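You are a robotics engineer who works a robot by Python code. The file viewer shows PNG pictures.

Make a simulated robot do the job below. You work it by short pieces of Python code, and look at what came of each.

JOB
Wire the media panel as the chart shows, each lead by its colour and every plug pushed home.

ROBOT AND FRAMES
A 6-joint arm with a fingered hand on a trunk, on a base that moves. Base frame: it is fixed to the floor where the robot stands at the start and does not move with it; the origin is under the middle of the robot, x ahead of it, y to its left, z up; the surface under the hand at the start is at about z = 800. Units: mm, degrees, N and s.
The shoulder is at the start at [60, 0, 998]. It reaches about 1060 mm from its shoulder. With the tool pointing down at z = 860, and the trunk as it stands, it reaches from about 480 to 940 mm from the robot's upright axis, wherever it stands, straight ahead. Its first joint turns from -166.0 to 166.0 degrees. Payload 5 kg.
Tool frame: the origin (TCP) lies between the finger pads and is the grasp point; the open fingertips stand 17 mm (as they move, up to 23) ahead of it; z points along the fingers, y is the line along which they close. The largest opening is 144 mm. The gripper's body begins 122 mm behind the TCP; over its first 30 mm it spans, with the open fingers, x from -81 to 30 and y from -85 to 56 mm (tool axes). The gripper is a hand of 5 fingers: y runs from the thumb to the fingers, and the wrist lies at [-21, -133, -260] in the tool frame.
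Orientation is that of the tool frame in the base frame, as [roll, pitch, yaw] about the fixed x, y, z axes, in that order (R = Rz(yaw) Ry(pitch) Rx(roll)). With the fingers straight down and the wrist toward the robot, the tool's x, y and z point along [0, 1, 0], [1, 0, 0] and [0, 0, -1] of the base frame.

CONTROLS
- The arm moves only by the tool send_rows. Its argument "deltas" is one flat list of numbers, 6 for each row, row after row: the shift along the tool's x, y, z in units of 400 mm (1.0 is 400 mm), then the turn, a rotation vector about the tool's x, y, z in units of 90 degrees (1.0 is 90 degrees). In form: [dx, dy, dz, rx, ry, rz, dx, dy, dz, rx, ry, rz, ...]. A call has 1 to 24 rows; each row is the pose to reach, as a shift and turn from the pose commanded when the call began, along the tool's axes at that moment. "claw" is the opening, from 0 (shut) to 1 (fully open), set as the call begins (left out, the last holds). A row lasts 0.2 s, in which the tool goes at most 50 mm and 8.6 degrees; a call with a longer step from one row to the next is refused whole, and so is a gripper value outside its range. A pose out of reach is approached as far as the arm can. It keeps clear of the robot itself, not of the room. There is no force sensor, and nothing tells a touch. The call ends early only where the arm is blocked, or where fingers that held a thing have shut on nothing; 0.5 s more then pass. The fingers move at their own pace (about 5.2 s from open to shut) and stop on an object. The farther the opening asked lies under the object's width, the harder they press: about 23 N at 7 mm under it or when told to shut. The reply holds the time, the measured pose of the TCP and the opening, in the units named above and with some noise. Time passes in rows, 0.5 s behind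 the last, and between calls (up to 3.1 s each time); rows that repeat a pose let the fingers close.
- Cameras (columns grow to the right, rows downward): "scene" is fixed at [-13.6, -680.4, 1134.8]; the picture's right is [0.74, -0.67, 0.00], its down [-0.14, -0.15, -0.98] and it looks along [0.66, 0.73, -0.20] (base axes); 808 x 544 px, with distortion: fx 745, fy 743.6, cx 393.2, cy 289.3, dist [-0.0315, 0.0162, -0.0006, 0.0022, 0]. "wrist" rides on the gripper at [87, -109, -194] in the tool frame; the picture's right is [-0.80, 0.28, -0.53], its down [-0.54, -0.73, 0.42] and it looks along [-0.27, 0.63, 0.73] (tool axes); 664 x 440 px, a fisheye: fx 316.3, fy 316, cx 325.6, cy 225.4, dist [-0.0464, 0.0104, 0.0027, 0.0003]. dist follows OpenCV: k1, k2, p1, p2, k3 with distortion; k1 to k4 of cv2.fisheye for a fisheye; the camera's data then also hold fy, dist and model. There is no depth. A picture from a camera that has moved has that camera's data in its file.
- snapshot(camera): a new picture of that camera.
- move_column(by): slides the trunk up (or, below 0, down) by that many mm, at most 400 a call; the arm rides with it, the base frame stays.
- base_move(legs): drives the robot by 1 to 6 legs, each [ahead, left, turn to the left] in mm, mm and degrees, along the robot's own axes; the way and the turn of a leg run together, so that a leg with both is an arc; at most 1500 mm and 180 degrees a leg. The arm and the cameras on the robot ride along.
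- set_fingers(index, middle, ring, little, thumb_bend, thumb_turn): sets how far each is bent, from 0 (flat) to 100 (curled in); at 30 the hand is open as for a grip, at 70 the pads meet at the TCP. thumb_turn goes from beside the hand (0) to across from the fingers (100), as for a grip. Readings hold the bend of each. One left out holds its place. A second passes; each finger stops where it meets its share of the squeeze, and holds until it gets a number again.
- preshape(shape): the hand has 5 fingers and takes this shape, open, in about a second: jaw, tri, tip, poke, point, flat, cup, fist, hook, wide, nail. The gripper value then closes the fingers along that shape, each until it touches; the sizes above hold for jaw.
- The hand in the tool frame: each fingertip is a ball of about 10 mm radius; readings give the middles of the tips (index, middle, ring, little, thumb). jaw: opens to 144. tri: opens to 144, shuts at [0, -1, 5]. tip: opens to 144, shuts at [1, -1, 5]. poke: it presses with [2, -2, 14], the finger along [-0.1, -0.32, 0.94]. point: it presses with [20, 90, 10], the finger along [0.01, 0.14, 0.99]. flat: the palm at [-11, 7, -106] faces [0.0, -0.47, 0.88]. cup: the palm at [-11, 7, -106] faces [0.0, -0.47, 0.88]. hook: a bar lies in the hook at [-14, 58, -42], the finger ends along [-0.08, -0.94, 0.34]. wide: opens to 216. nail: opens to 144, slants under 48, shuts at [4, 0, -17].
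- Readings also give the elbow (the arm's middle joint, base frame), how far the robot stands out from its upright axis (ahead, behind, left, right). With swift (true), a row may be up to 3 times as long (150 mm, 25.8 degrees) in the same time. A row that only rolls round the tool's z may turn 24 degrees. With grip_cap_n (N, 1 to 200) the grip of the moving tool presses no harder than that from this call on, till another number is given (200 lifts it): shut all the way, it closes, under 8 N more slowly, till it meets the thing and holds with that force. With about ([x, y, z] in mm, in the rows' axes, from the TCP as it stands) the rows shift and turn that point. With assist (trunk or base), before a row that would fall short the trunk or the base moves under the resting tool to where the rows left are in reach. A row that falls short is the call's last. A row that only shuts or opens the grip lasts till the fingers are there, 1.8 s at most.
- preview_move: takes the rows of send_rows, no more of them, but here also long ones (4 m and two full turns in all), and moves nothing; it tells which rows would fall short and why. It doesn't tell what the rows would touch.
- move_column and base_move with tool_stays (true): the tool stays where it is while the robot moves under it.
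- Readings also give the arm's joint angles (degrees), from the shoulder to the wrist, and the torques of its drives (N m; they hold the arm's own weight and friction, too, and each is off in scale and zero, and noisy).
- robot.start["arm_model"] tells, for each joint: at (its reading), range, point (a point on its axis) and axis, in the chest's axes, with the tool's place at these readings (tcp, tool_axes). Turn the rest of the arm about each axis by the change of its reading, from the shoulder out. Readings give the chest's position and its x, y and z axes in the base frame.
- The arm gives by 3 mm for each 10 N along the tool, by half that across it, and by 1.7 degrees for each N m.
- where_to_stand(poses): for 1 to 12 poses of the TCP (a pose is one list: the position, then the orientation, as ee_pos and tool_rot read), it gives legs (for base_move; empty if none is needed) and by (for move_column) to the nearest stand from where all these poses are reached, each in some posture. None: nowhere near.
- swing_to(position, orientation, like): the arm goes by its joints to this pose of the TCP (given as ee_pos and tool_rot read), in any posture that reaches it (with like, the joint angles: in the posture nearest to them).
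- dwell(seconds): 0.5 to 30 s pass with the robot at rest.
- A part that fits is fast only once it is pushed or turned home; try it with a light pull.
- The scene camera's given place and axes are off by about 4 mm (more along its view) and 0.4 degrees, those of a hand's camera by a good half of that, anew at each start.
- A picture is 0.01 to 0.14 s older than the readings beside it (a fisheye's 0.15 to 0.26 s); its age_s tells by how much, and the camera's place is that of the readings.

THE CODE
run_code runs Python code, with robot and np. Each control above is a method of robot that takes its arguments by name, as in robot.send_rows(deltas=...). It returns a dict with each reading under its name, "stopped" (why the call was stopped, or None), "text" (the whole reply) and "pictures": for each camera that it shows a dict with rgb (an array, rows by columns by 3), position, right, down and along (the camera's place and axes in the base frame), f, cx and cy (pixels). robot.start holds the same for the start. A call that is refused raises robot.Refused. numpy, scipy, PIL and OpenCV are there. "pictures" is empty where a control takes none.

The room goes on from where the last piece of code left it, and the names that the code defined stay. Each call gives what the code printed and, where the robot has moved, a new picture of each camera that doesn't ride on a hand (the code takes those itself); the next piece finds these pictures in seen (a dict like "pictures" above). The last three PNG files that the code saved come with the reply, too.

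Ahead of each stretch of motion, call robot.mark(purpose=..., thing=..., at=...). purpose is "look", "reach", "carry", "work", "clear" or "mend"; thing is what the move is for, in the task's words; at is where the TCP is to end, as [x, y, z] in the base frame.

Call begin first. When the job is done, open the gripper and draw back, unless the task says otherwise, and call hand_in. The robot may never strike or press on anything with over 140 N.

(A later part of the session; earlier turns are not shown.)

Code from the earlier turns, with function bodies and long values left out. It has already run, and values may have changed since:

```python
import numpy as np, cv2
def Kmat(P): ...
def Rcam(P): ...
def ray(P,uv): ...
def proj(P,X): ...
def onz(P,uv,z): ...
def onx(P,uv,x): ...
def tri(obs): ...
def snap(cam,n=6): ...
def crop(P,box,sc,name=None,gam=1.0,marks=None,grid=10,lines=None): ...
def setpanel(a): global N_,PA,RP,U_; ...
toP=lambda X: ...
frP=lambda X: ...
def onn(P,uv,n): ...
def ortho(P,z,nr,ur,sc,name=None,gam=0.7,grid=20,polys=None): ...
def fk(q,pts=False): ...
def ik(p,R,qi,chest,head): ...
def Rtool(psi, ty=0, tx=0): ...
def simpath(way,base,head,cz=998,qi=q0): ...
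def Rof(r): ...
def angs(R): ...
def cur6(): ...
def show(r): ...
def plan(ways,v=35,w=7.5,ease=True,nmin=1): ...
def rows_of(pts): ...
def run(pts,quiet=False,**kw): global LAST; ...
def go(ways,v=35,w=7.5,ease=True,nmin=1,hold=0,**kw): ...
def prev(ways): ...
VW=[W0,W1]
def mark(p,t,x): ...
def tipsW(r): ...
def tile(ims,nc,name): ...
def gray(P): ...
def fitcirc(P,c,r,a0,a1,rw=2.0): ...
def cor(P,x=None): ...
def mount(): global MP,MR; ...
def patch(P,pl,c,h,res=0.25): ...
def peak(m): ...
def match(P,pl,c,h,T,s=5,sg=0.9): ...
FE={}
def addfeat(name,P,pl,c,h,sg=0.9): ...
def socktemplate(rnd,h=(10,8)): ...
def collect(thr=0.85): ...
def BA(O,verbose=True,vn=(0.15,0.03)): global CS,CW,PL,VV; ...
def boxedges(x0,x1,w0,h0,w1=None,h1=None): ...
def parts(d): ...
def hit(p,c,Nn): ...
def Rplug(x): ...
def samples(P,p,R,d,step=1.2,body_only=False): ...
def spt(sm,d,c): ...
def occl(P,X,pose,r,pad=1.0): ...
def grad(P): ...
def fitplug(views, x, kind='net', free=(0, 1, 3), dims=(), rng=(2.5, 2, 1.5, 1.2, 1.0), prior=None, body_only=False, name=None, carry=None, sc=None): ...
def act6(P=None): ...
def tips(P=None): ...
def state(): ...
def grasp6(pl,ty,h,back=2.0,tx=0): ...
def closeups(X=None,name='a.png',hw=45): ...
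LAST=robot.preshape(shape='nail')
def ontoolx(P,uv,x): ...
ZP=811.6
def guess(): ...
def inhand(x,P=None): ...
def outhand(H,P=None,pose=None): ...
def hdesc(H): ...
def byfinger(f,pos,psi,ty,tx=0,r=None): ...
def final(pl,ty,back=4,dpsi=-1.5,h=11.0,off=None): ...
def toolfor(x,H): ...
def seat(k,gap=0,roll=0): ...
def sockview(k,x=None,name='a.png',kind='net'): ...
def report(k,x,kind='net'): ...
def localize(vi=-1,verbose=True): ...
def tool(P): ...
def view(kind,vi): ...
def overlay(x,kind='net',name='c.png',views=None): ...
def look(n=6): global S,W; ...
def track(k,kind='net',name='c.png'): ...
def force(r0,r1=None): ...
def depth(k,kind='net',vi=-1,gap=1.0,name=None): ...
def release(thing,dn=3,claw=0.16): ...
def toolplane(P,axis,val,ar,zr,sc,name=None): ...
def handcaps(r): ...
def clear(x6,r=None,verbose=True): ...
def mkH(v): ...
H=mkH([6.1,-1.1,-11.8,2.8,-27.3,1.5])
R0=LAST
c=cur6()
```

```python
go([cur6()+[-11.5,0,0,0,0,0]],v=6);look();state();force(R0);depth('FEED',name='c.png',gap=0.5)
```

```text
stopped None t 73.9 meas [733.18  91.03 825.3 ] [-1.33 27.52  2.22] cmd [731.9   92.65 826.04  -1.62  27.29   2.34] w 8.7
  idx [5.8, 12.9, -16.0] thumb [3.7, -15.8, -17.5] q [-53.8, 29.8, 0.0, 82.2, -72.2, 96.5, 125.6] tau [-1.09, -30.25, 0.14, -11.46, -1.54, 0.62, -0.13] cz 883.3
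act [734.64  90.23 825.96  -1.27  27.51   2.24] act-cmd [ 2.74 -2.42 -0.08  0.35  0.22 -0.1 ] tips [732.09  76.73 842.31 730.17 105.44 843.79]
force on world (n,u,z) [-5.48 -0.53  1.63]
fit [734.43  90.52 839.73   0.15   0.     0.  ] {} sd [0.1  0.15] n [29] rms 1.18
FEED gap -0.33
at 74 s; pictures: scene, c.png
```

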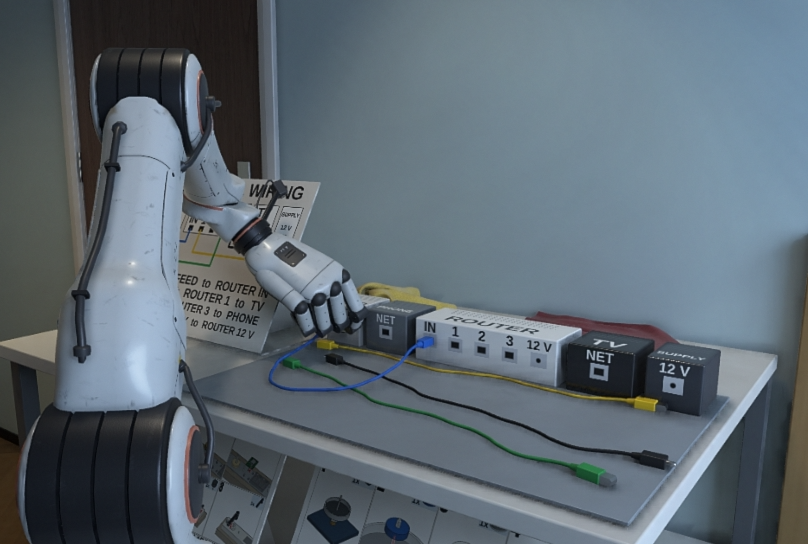

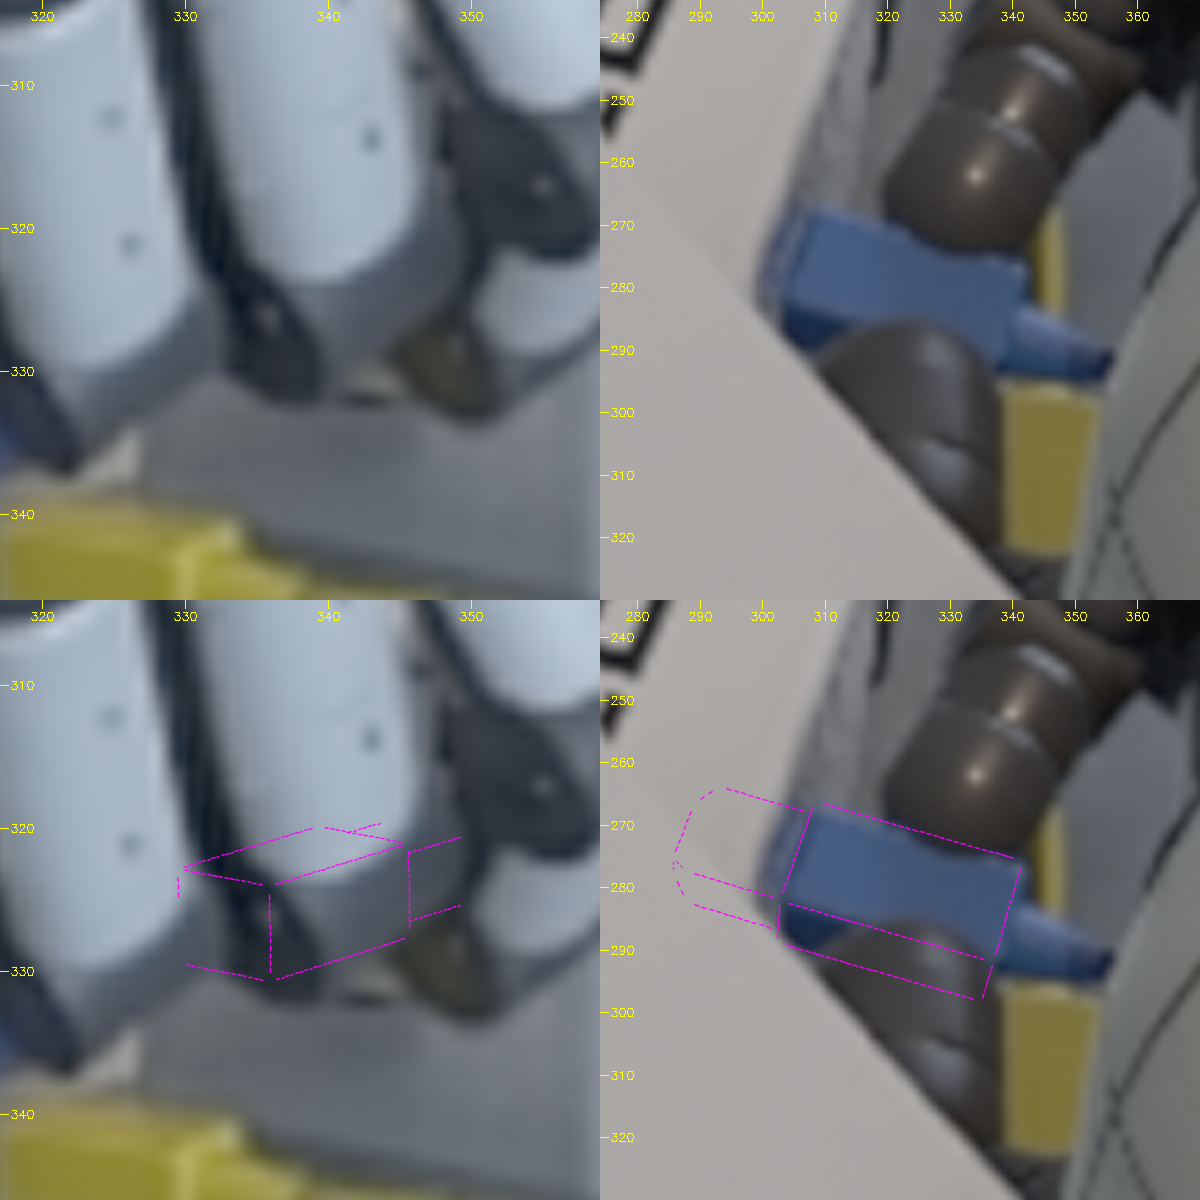

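```python
FE['FEED']['until']=30
c=cur6()+[3,0,0,0,0,0];mark('clear','blue plug in FEED OUT',c+[-20,-10,36,0,0,0])
run([c,c+[0,-.5,0,0,0,0],c+[0,-1,0,0,0,0],c+[0,-1,0,0,0,0],c+[-1,-1,4,0,0,.5],c+[-5,-2,15,0,0,1],c+[-18,-10,34,0,0,1]],claw=0.14)
mark('reach','yellow lead, cord by its right plug',(734,-283,822))
go([(680,0,885,0,24,3),(690,-220,885,0,22,5),(715,-280,865,0,22,6)],v=40,claw=0.36);look();state()
crop(VW[-1],(150,120,550,440),3.5,'a.png',0.55,grid=20)
tile([ortho(P,808.4,(660,760),(-450,-230),5,grid=10) for P in(view('w',-1),view('w',22),view('s',-2))],1,'b.png')
```

```text
stopped None t 75.8 meas [715.04  80.14 860.2 ] [-1.28 27.45  3.28] cmd [716.9   82.65 860.04  -1.62  27.29   3.34] w 20.4
  idx [5.0, 20.1, -16.3] thumb [3.2, -21.7, -17.5] q [-53.8, 24.7, 0.0, 84.6, -71.9, 98.3, 123.1] tau [-0.2, -28.33, -0.06, -12.86, -2.35, -0.46, -0.05] cz 883.3
stopped None t 78.8 meas [ 714.58 -283.29  863.6 ] [ 0.08 22.12  5.84] cmd [ 715. -280.  865.   -0.   22.    6.] w 51.5
  idx [0.2, 36.0, -13.2] thumb [0.3, -37.5, -14.5] q [-13.5, 3.5, 0.0, 109.4, -57.7, 63.9, 102.6] tau [-0.08, -20.82, -0.21, -13.41, -1.96, -0.95, -0.01] cz 882.6
act [ 715.12 -283.07  863.6     0.16   22.13    6.  ] act-cmd [ 0.12 -3.07 -1.4   0.16  0.13  0.  ] tips [ 710.44 -320.17  872.07  709.84 -247.2   880.99]
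at 79 s; pictures: scene, a.png, b.png
```

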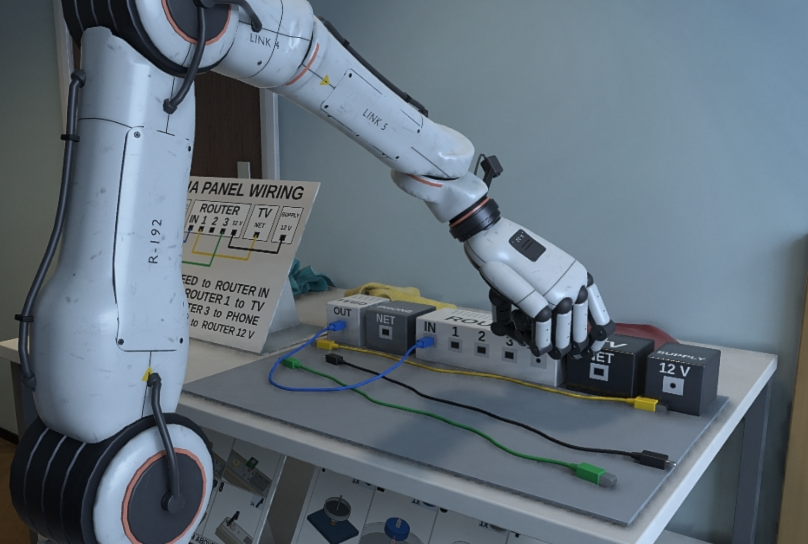

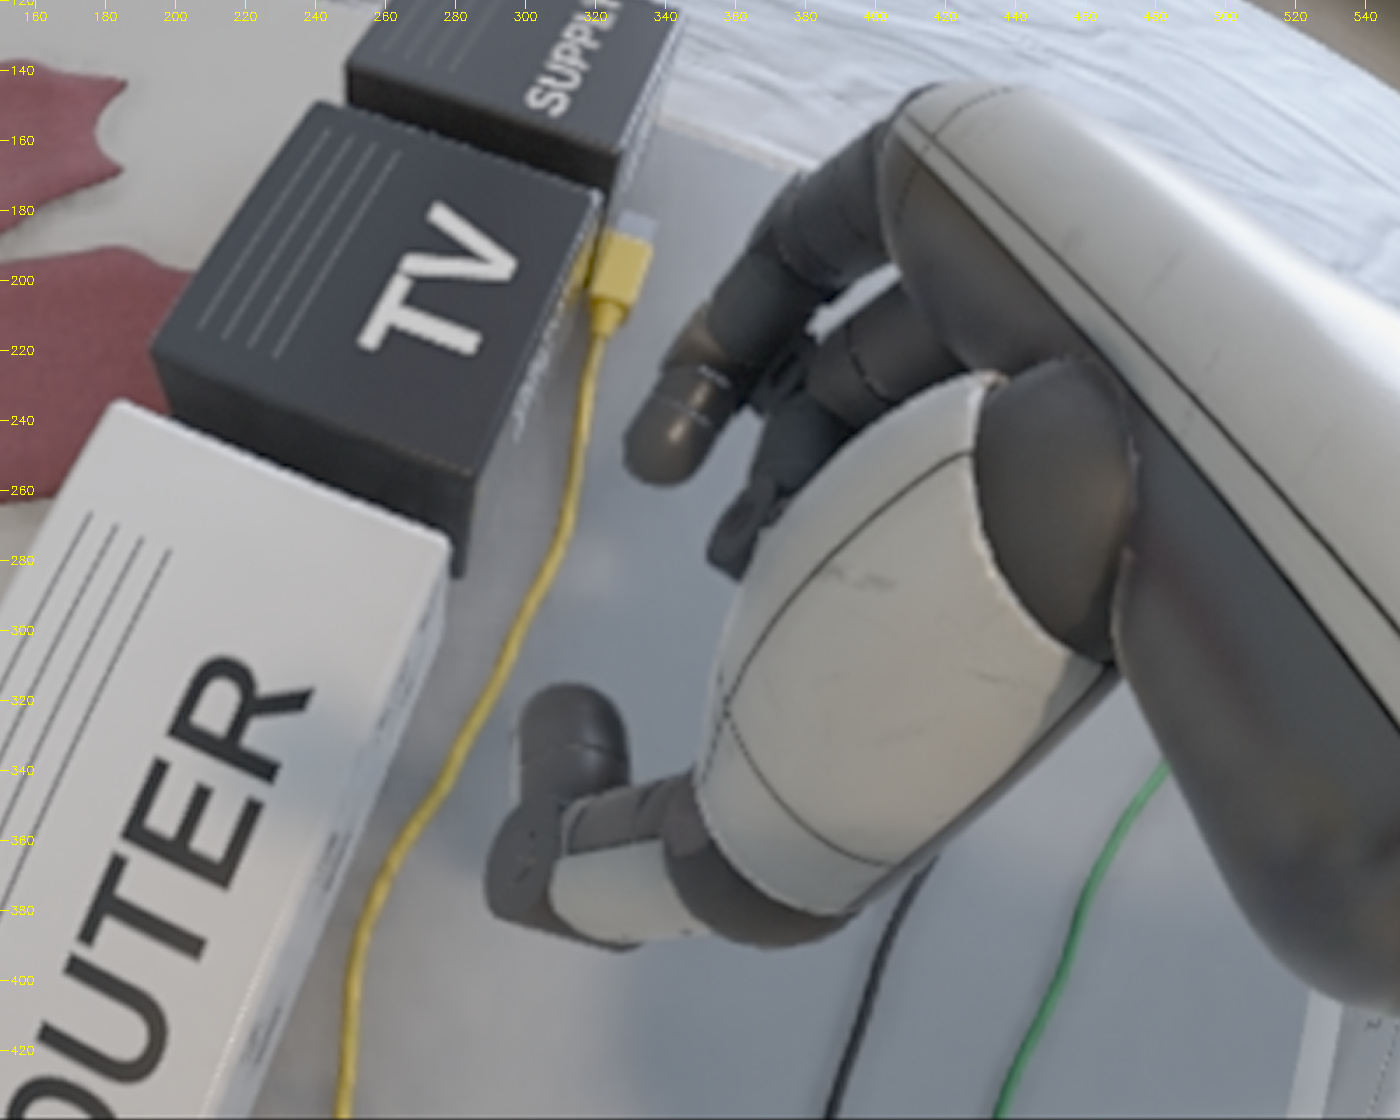

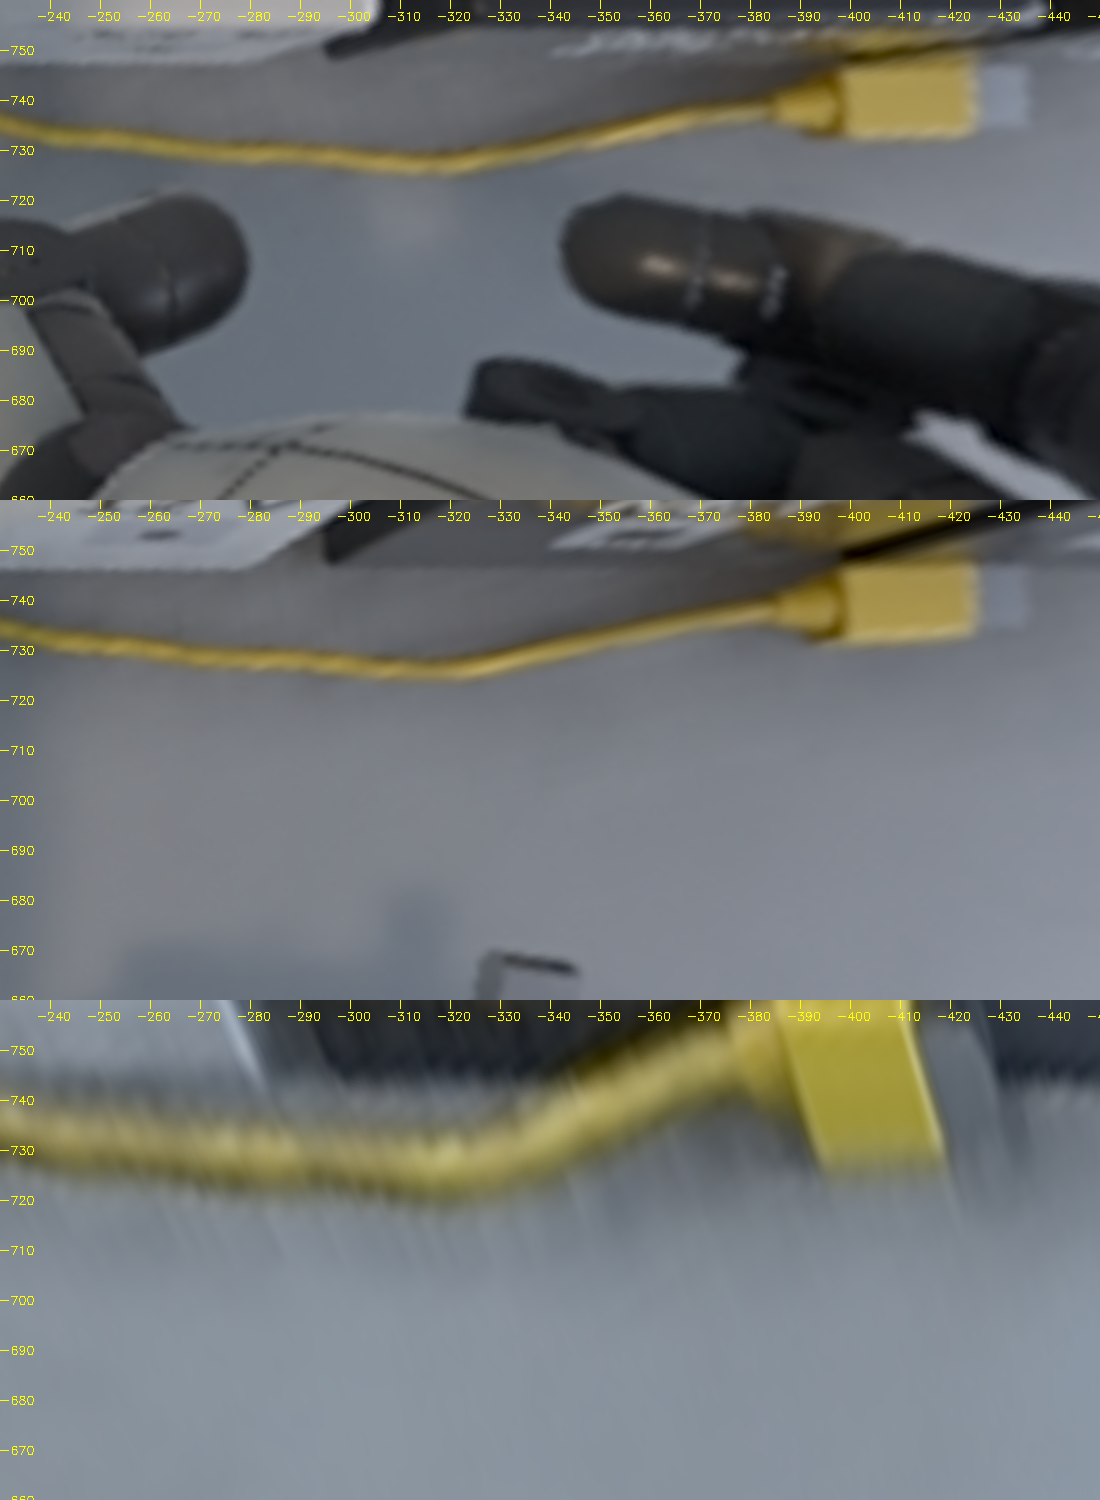

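```python
RW=VW[-1]['r'];off=np.r_[(act6()-cur6())[:3],0,0,0]
a=byfinger(0,(733.5,-308,828),1.5,21,6,r=RW);clear(a,RW)
go([a-off+[-6,0,18,0,0,0],a-off],v=20);look();state()
ortho(view('w',-1),808.4,(660,760),(-450,-230),6,'b.png',grid=10)
```

```text
clear boxes (1.2, 1) chart [(309.9, 17), (322.5, 15), (331.5, 16), (358.0, 14)]
stopped None t 80.1 meas [ 737.05 -268.94  821.6 ] [ 1.51 21.12  5.97] cmd [ 736.95 -267.73  820.84    1.5    21.      6.  ] w 51.5
  idx [0.2, 36.0, -13.2] thumb [0.3, -37.5, -14.5] q [-14.7, 9.5, 0.0, 108.2, -58.2, 60.3, 106.6] tau [0.82, -22.51, -0.08, -13.39, -1.95, -0.93, 0.0] cz 882.6
act [ 737.45 -270.08  822.44    1.55   21.09    5.95] act-cmd [ 0.5  -2.35  1.6   0.05  0.09 -0.05] tips [ 733.89 -307.28  831.03  731.54 -234.34  839.89]
at 80 s; pictures: scene, b.png
```

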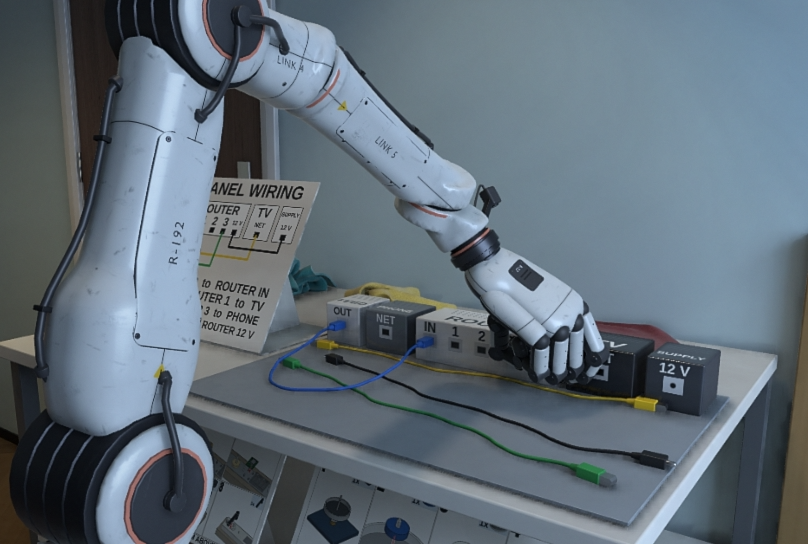

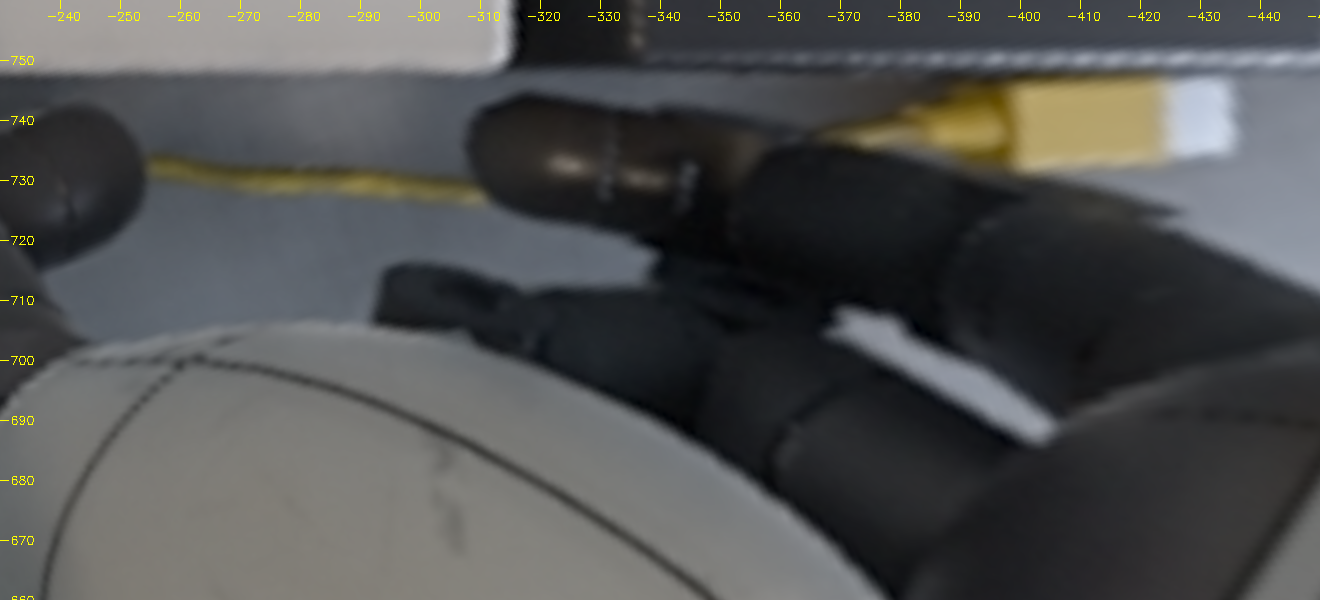

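```python
R0=LAST;c=cur6()+[1.7,0,-13.8,0,0,0]
go([c+[0,0,6,0,0,0],c],v=7);look();state();force(R0)
mark('work','yellow lead, draw its right plug off the supply box',c+[-115,-25,0,0,0,0])
go([c+[-35,-3,0,0,0,0]],v=12);look();state();force(R0)
ortho(view('w',-1),808.4,(600,760),(-450,-200),5,'b.png',grid=10)
```

```text
stopped None t 81.1 meas [ 737.07 -269.77  807.1 ] [ 1.51 21.12  5.97] cmd [ 738.65 -267.73  807.04    1.5    21.      6.  ] w 51.0
  idx [1.6, 34.3, -12.4] thumb [0.3, -37.5, -14.5] q [-14.6, 10.6, 0.0, 108.8, -58.7, 58.6, 108.5] tau [-0.19, -22.06, -0.12, -12.34, -1.59, -0.74, 0.07] cz 882.7
act [ 739.78 -270.05  810.3     1.58   21.12    5.99] act-cmd [ 1.13 -2.33  3.26  0.08  0.12 -0.01] tips [ 737.78 -305.5   818.79  733.85 -234.33  827.77]
force on world (n,u,z) [-1.12  1.45 -0.76]
stopped None t 82.5 meas [ 702.53 -271.86  808.2 ] [ 1.58 21.12  5.88] cmd [ 703.65 -270.73  807.04    1.5    21.      6.  ] w 51.6
  idx [1.6, 37.2, -13.1] thumb [1.7, -36.9, -14.1] q [-14.4, 5.2, 0.0, 115.5, -59.2, 57.3, 109.9] tau [0.18, -18.7, -0.06, -12.24, -1.4, -0.31, -0.05] cz 882.6
act [ 705.76 -273.44  809.62    1.59   21.28    5.9 ] act-cmd [ 2.11 -2.71  2.59  0.09  0.28 -0.1 ] tips [ 703.56 -311.83  818.52  701.25 -238.26  827.1 ]
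force on world (n,u,z) [-1.19  0.63 -3.61]
at 82 s; pictures: scene, b.png
```

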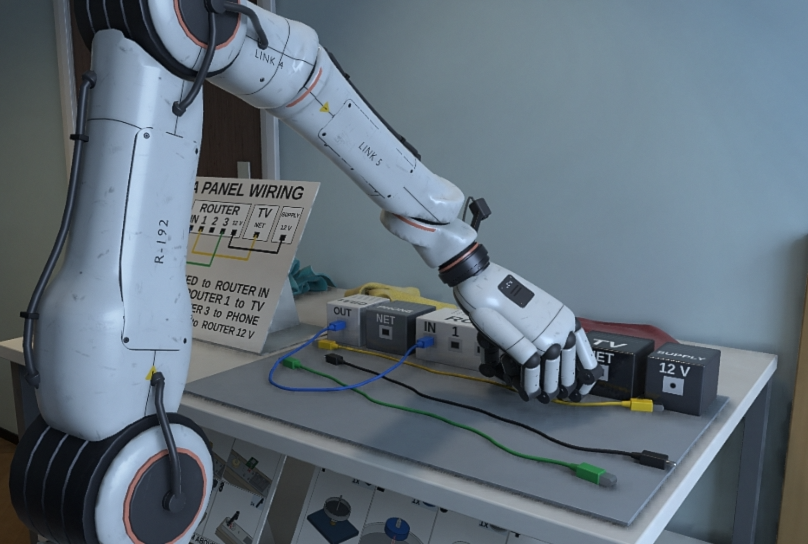

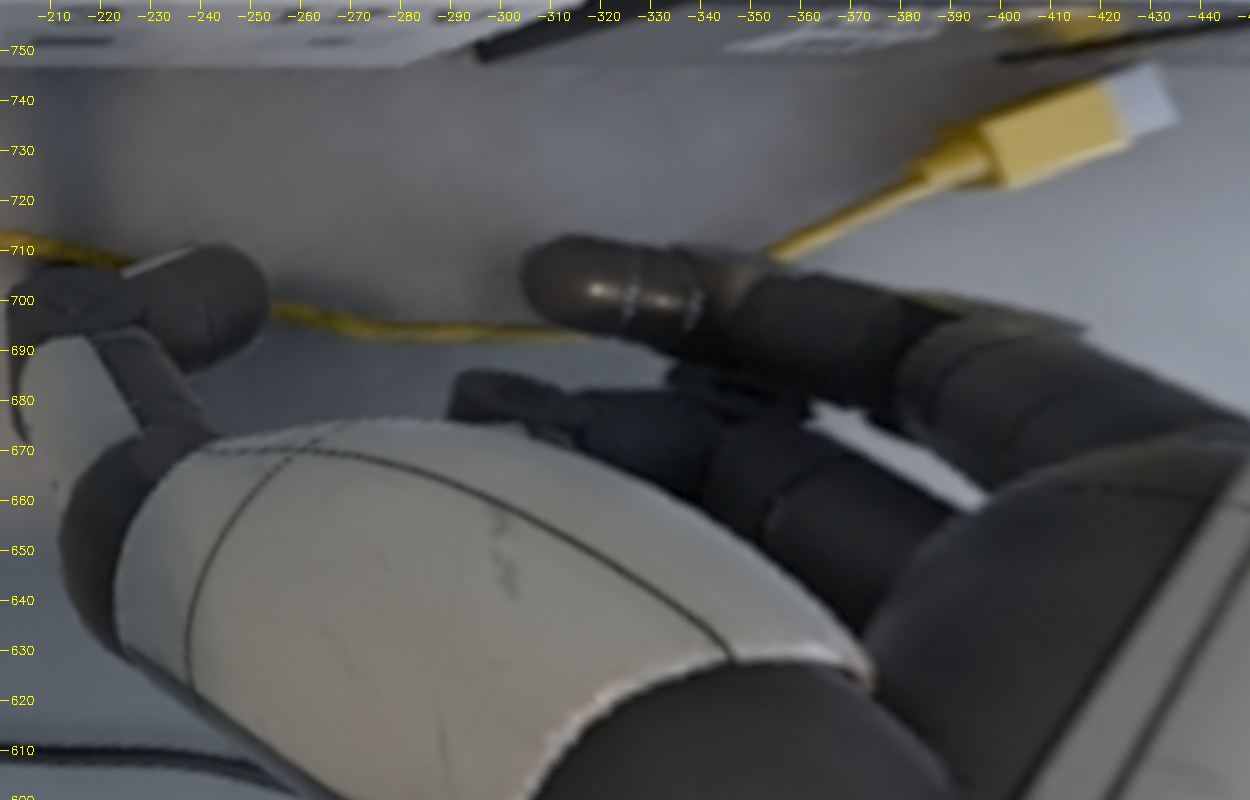

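```python
go([cur6()+[-76,-8,0.3,0,0,0]],v=18);look();state();force(R0)
ortho(view('w',-1),811,(540,760),(-480,-180),4,'b.png',grid=20)
```

```text
stopped None t 84.0 meas [ 626.18 -281.74  808.7 ] [ 1.75 21.21  5.78] cmd [ 627.65 -278.73  807.34    1.5    21.      6.  ] w 51.8
  idx [0.5, 36.2, -12.4] thumb [1.7, -36.9, -14.1] q [-13.6, -6.5, 0.0, 128.4, -59.5, 55.7, 111.0] tau [0.78, -13.16, -0.15, -11.23, -1.3, -0.18, -0.09] cz 882.6
act [ 629.23 -280.64  808.74    1.67   21.36    5.82] act-cmd [ 1.58 -1.91  1.4   0.17  0.36 -0.18] tips [ 626.26 -317.94  816.74  624.65 -245.44  826.16]
force on world (n,u,z) [  2.59  -2.13 -11.52]
at 84 s; pictures: scene, b.png
```

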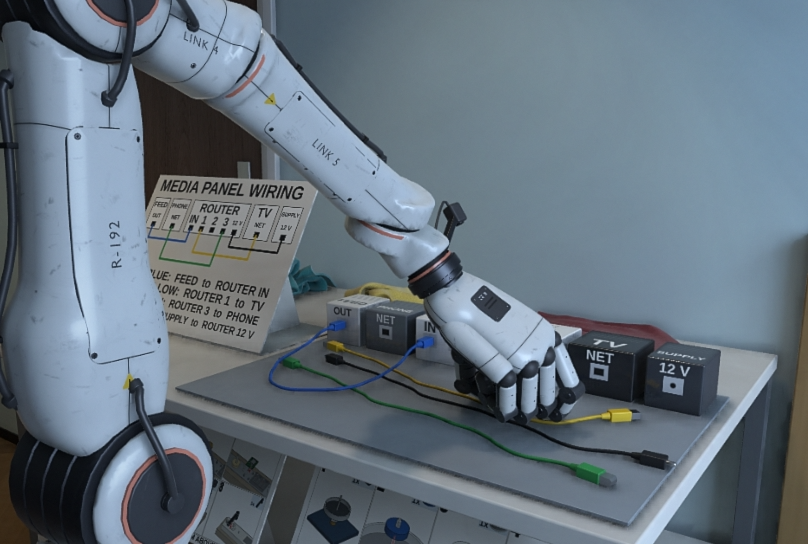

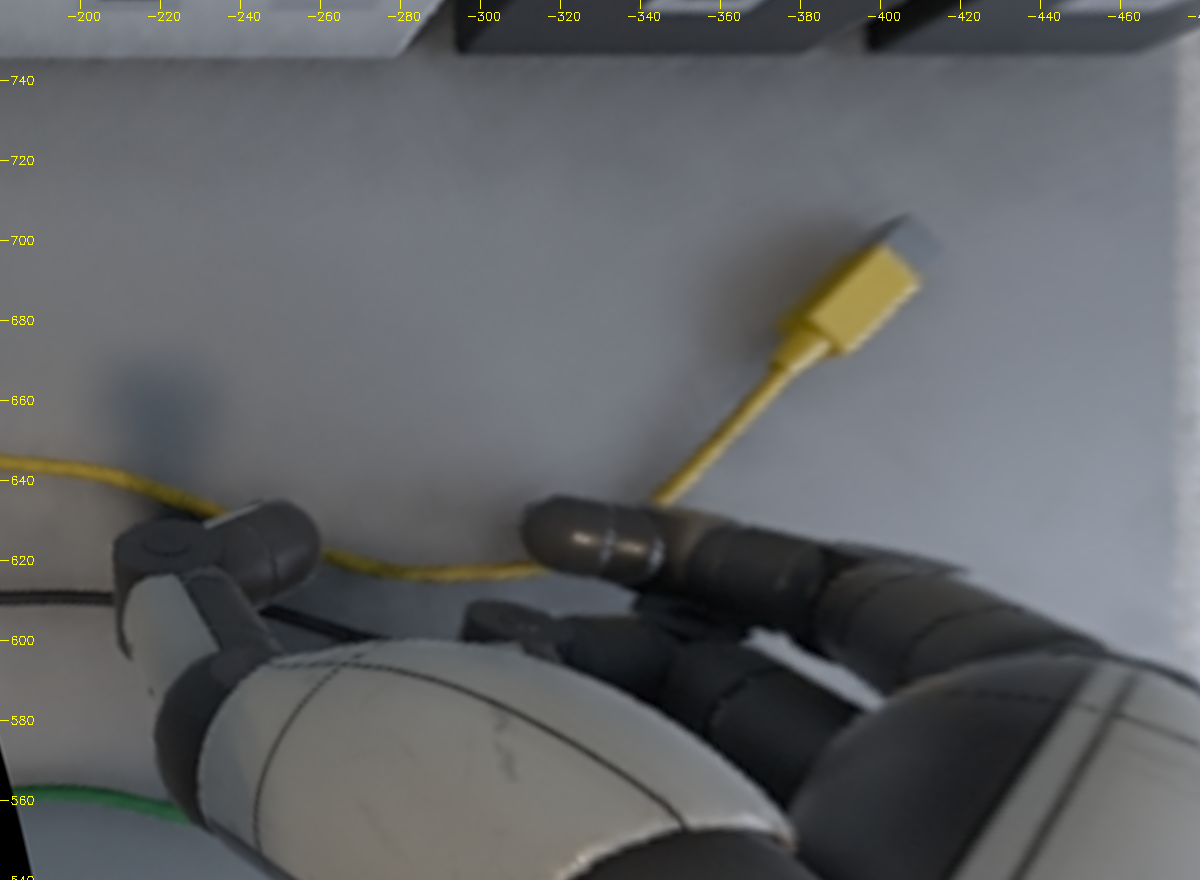

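```python
yR,d=fitplug([view('s',-1),view('w',-1)],[684,-391,ZP,-47,0,0],free=(0,1,2,3,4,5),rng=(4,3,2,1.5,1))
g=grasp6(yR+[0,0,0,-1.5,0,0],18,11,back=4);print(g);clear(g)
mark('reach','yellow lead, right plug',g)
go([cur6()+[6,-3,16,0,0,0],g+[-18,22,36,14,0,1],g+[0,1.5,10,0,0,0]],v=26,claw=0.165);look();state()
yR,d=fitplug([view('w',-1),view('s',-1)],yR,free=(0,1,2,3,4,5),prior=[5,5,.5,10,2,3],rng=(4,3,2,1.5,1),name='c.png');print(final(yR,18)-cur6())
```

```text
fit [ 683.71 -390.67  811.58  -45.66   -0.41   -0.68] {} sd [0.12 0.12 0.07 0.47 0.37 0.71] n [112, 109] rms 0.69
[ 681.39 -389.94  799.69  -47.16   18.      0.  ]
clear boxes (18.4, 4) chart [(344.5, 17), (416.9, 14), (453.4, 16), (472.7, 6)]
stopped None t 86.5 meas [ 682.78 -390.27  810.  ] [-46.86  18.     0.1 ] cmd [ 681.39 -388.44  809.69  -47.16   18.      0.  ] w 24.2
  idx [3.8, 20.9, -16.6] thumb [2.6, -22.5, -18.2] q [-8.0, 24.2, 0.0, 90.8, -68.6, 100.1, 118.6] tau [0.25, -27.41, 0.15, -11.98, -1.92, -0.19, 0.05] cz 882.6
act [ 682.3  -390.42  809.5   -46.86   17.91    0.14] act-cmd [ 0.9  -1.98 -0.19  0.3  -0.09  0.14] tips [ 666.   -403.65  826.41  696.55 -372.78  827.67]
fit [ 682.79 -392.07  811.6   -49.34   -2.47    1.8 ] {} sd [0.15 0.11 0.16 0.68 1.22 1.14] n [71, 26] rms 0.7
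[-1.77 -0.78 -9.81 -3.68  0.    0.  ]
at 86 s; pictures: scene, c.png
```

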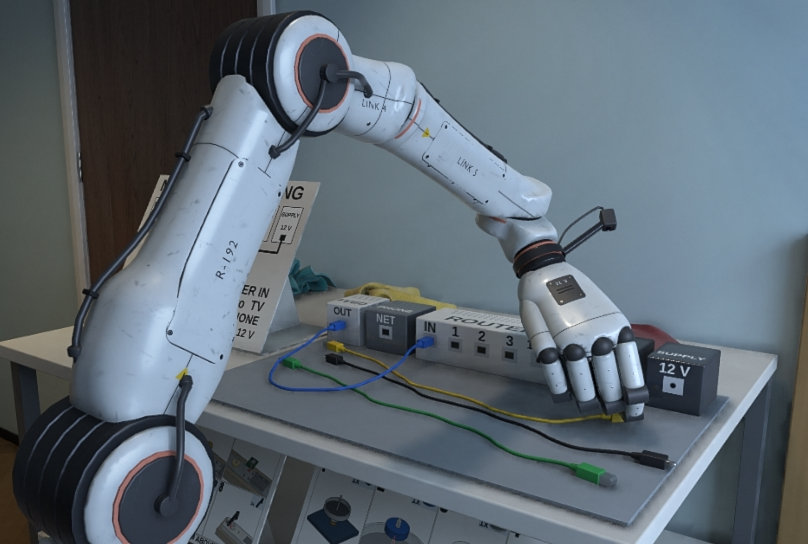

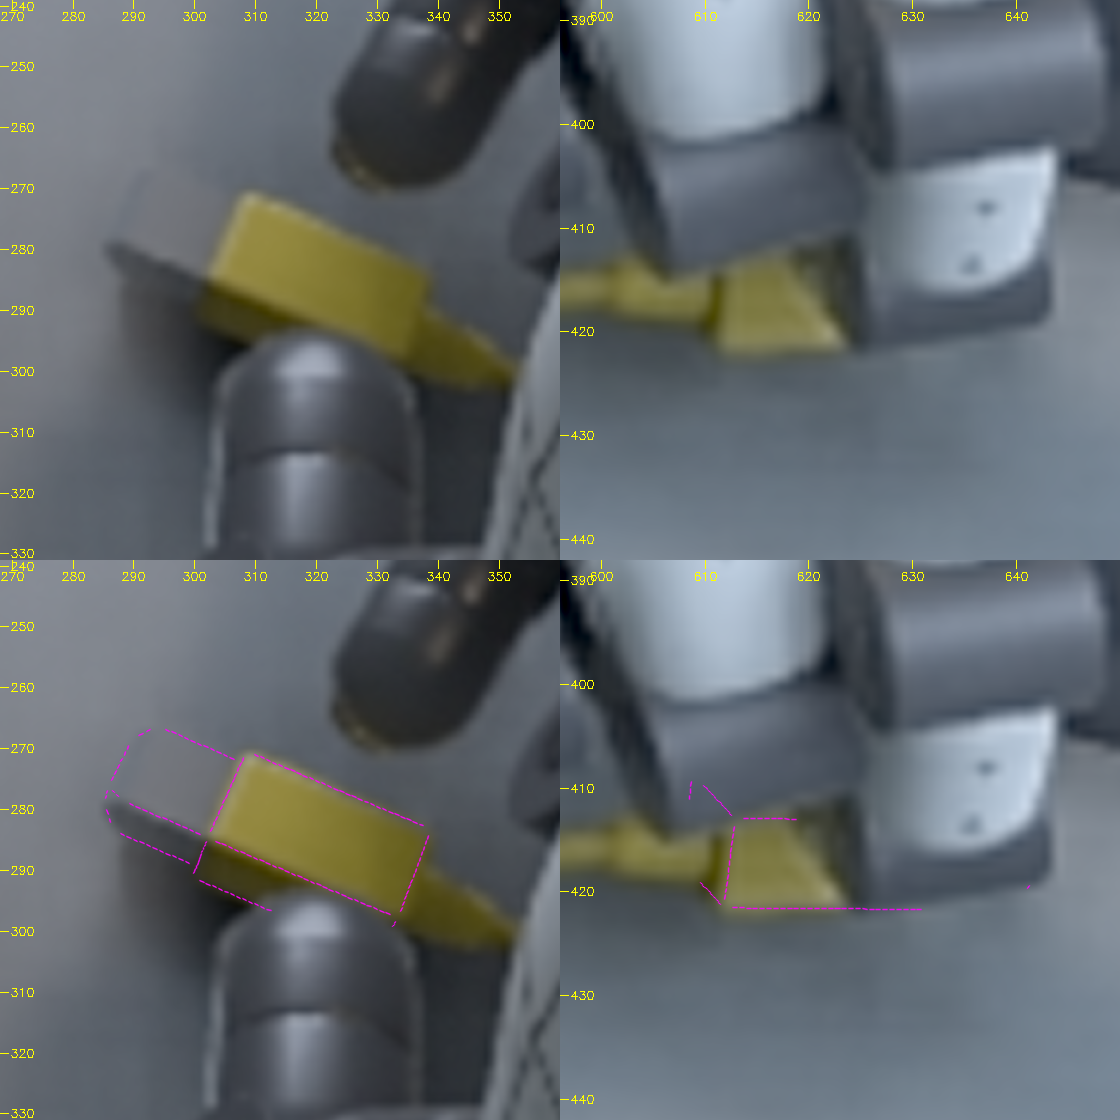

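```python
def pick(pl,kind,thing,dest,ty=18,back=4,lift=(0,0,28,0,0,0),tx=0,dz=0):
    global H
    c=final(pl,ty,back);c[5]=tx;c[2]=cur6()[2]+(815.7+dz-tips()[0,2]);c[2]=np.clip(c[2],798.3+dz,800+dz);print('grasp',c)
    go([c+[0,0,4,0,0,0],c],v=7,quiet=True)
    run([c]*4,claw=0,grip_cap_n=5);look();state()
    x,d=fitplug([view('w',-1)],pl,kind,free=range(6),prior=[2,2,.5,5,1.5,3],body_only=kind=='dc');H=inhand(x);print('inhand',hdesc(H))
    mark('carry',thing,dest)
    go([c+[0,0,15,0,0,0],c+np.array(lift)],v=9);look();state()
    x,d=fitplug([view('w',-1)],outhand(H),kind,free=range(6),prior=[2,2,.5,5,1.5,3],body_only=kind=='dc');H=inhand(x);print('inhand',hdesc(H));overlay(x,kind);return x
yR[4:]=0
x=pick(yR,'net','yellow lead, right plug to TV',(732,-340,828),lift=(-4,-10,28,-6,0,0))
ortho(view('s',-1),809,(420,780),(-500,180),2.2,'a.png')
```

```text
grasp [ 679.63 -389.22  798.98  -50.84   18.      0.  ]
stopped None t 89.5 meas [ 679.05 -390.48  799.7 ] [-50.49  17.7    0.  ] cmd [ 679.63 -389.22  798.98  -50.84   18.      0.  ] w 9.9
  idx [4.0, 13.8, -16.2] thumb [3.1, -16.4, -18.8] q [-7.8, 26.2, 0.0, 89.4, -68.4, 102.2, 120.4] tau [0.06, -25.4, -0.18, -10.74, -1.68, -0.04, -0.03] cz 882.6
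act [ 680.44 -391.6   799.63  -50.57   17.9     0.14] act-cmd [ 0.82 -2.38  0.65  0.27 -0.1   0.14] tips [ 669.01 -399.48  816.24  691.28 -379.03  818.51]
fit [ 682.73 -392.1   811.67  -46.48   -0.68    1.77] {} sd [0.3  0.22 0.48 1.13 1.62 1.34] n [44] rms 0.77
inhand [  5.45  -1.48 -10.89   4.31 -18.55   2.96]
stopped None t 91.2 meas [ 676.12 -400.18  826.  ] [-56.89  18.1    0.  ] cmd [ 675.63 -399.22  826.98  -56.84   18.      0.  ] w 9.0
  idx [4.0, 13.8, -16.2] thumb [2.7, -17.9, -17.9] q [-6.6, 27.2, 0.0, 83.9, -70.7, 110.9, 117.6] tau [0.41, -28.37, -0.09, -11.93, -2.12, -0.15, -0.01] cz 882.6
act [ 676.78 -400.08  826.83  -56.93   17.89   -0.02] act-cmd [ 1.15 -0.86 -0.14 -0.09 -0.11 -0.02] tips [ 664.58 -406.63  843.48  690.18 -387.85  844.69]
fit [ 679.17 -400.57  839.08  -54.22   -0.38    0.31] {} sd [0.32 0.23 0.55 0.98 1.36 1.03] n [51] rms 0.92
inhand [  5.4   -1.73 -11.13   2.84 -18.25   1.2 ]
at 91 s; pictures: scene, c.png, a.png
```

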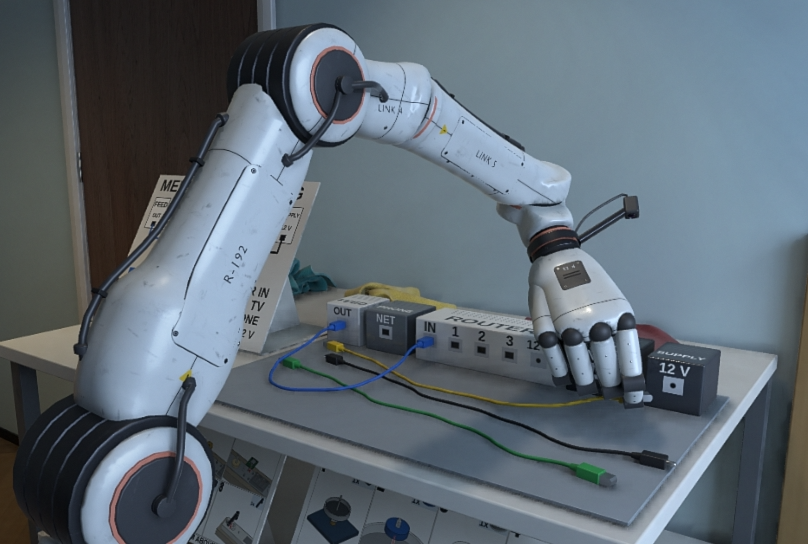

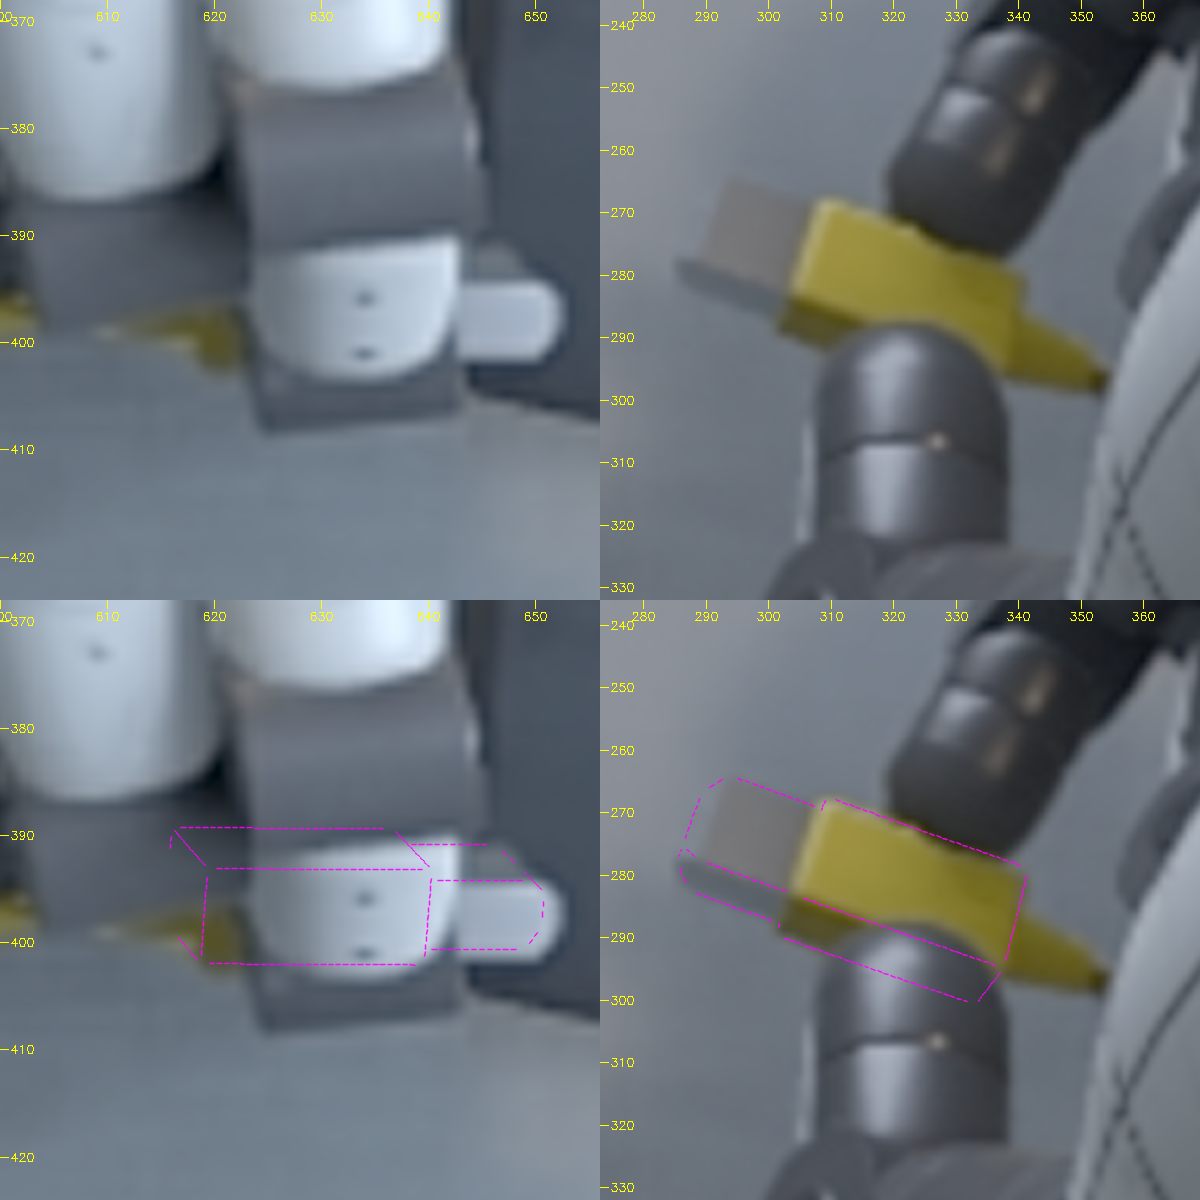

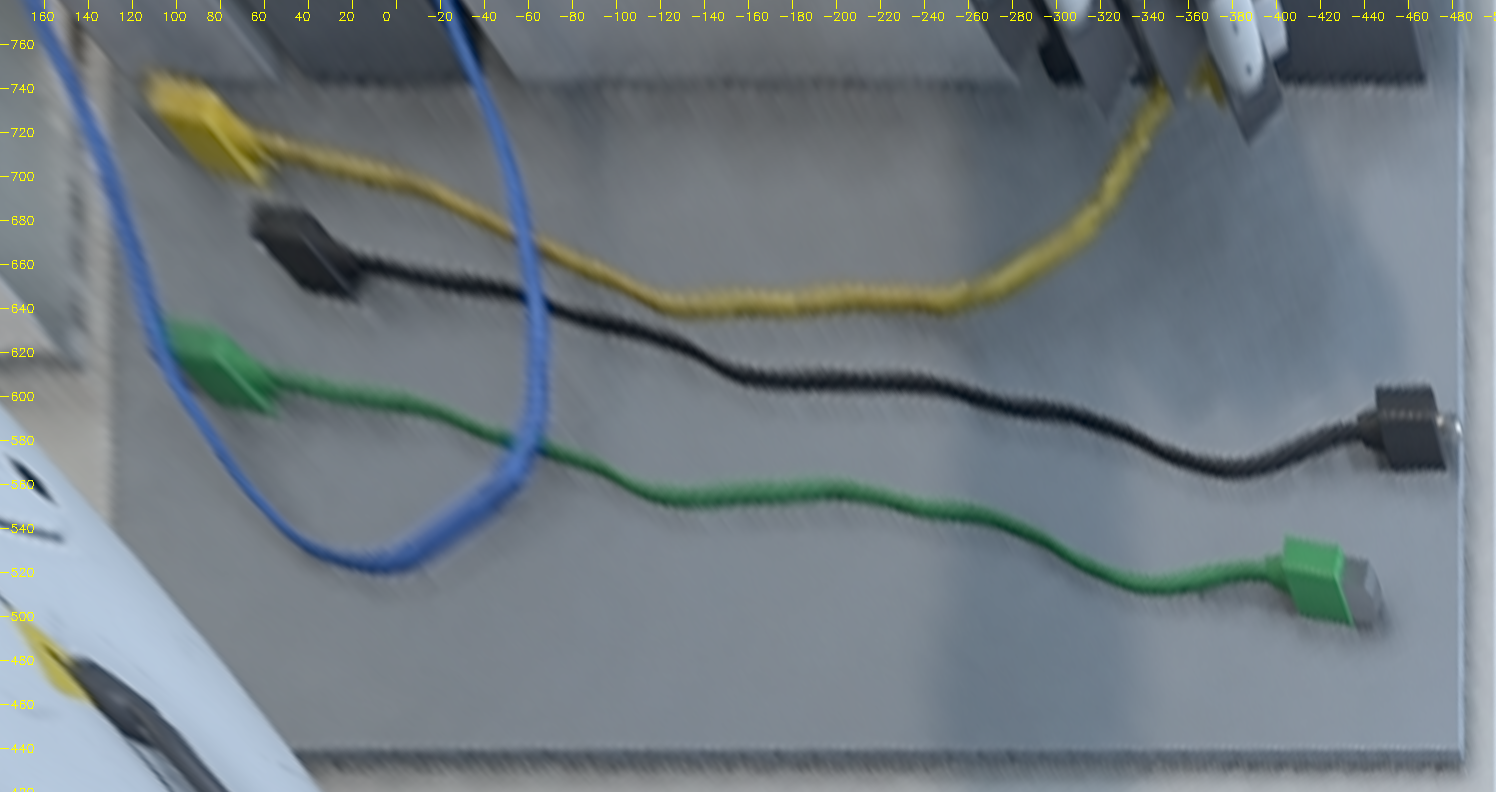

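```python
X,e=tri([(view('w',1),(417,86)),(view('w',0),(430,133)),(view('w',29),(1005/2.2,68/2.2))]);print('headboard',toP(X),e)
assert toP(X)[0]>950
prev([(672,-480,830,-65,18),(662,-690,835,-58,18)])
go([(674,-430,829,-62,18),(668,-560,832,-64,18)],v=26,claw=0,grip_cap_n=15);look();state()
x,d=fitplug([view('s',-1),view('w',-1)],outhand(H),free=range(6),prior=[2,2,1,5,3,3],name='b.png');print('inhand',hdesc(inhand(x)))
```

```text
headboard [1126.52 -523.17 1001.72] [array([-0.3,  0.2]), array([ 0.3, -0.6]), array([0.2, 0.4])]
every row is in reach
fingertips at the last pose, as now bent (base frame): [[783.0, -544.0, 851.0], [773.0, -506.0, 903.0], [758.0, -486.0, 906.0], [746.0, -471.0, 909.0], [805.0, -520.0, 852.0]]
stopped None t 93.9 meas [ 667.78 -562.01  831.9 ] [-63.52  18.4   -0.09] cmd [ 668. -560.  832.  -64.   18.    0.] w 8.6
  idx [4.9, 13.5, -16.3] thumb [3.3, -17.1, -17.8] q [8.4, 35.2, 0.0, 71.0, -73.2, 110.0, 109.0] tau [-0.11, -31.78, 0.09, -12.74, -2.17, -0.59, 0.12] cz 882.5
act [ 668.26 -561.92  832.    -63.65   18.26   -0.1 ] act-cmd [ 0.26 -1.92  0.    0.35  0.26 -0.1 ] tips [ 655.99 -567.49  849.04  682.53 -552.13  849.91]
fit [ 670.67 -563.12  843.88  -62.36   -2.2     2.95] {} sd [0.21 0.14 0.22 0.83 1.02 1.19] n [10, 61] rms 1.34
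inhand [  5.75  -1.6  -10.61   1.37 -20.45   3.48]
at 94 s; pictures: scene, b.png
```

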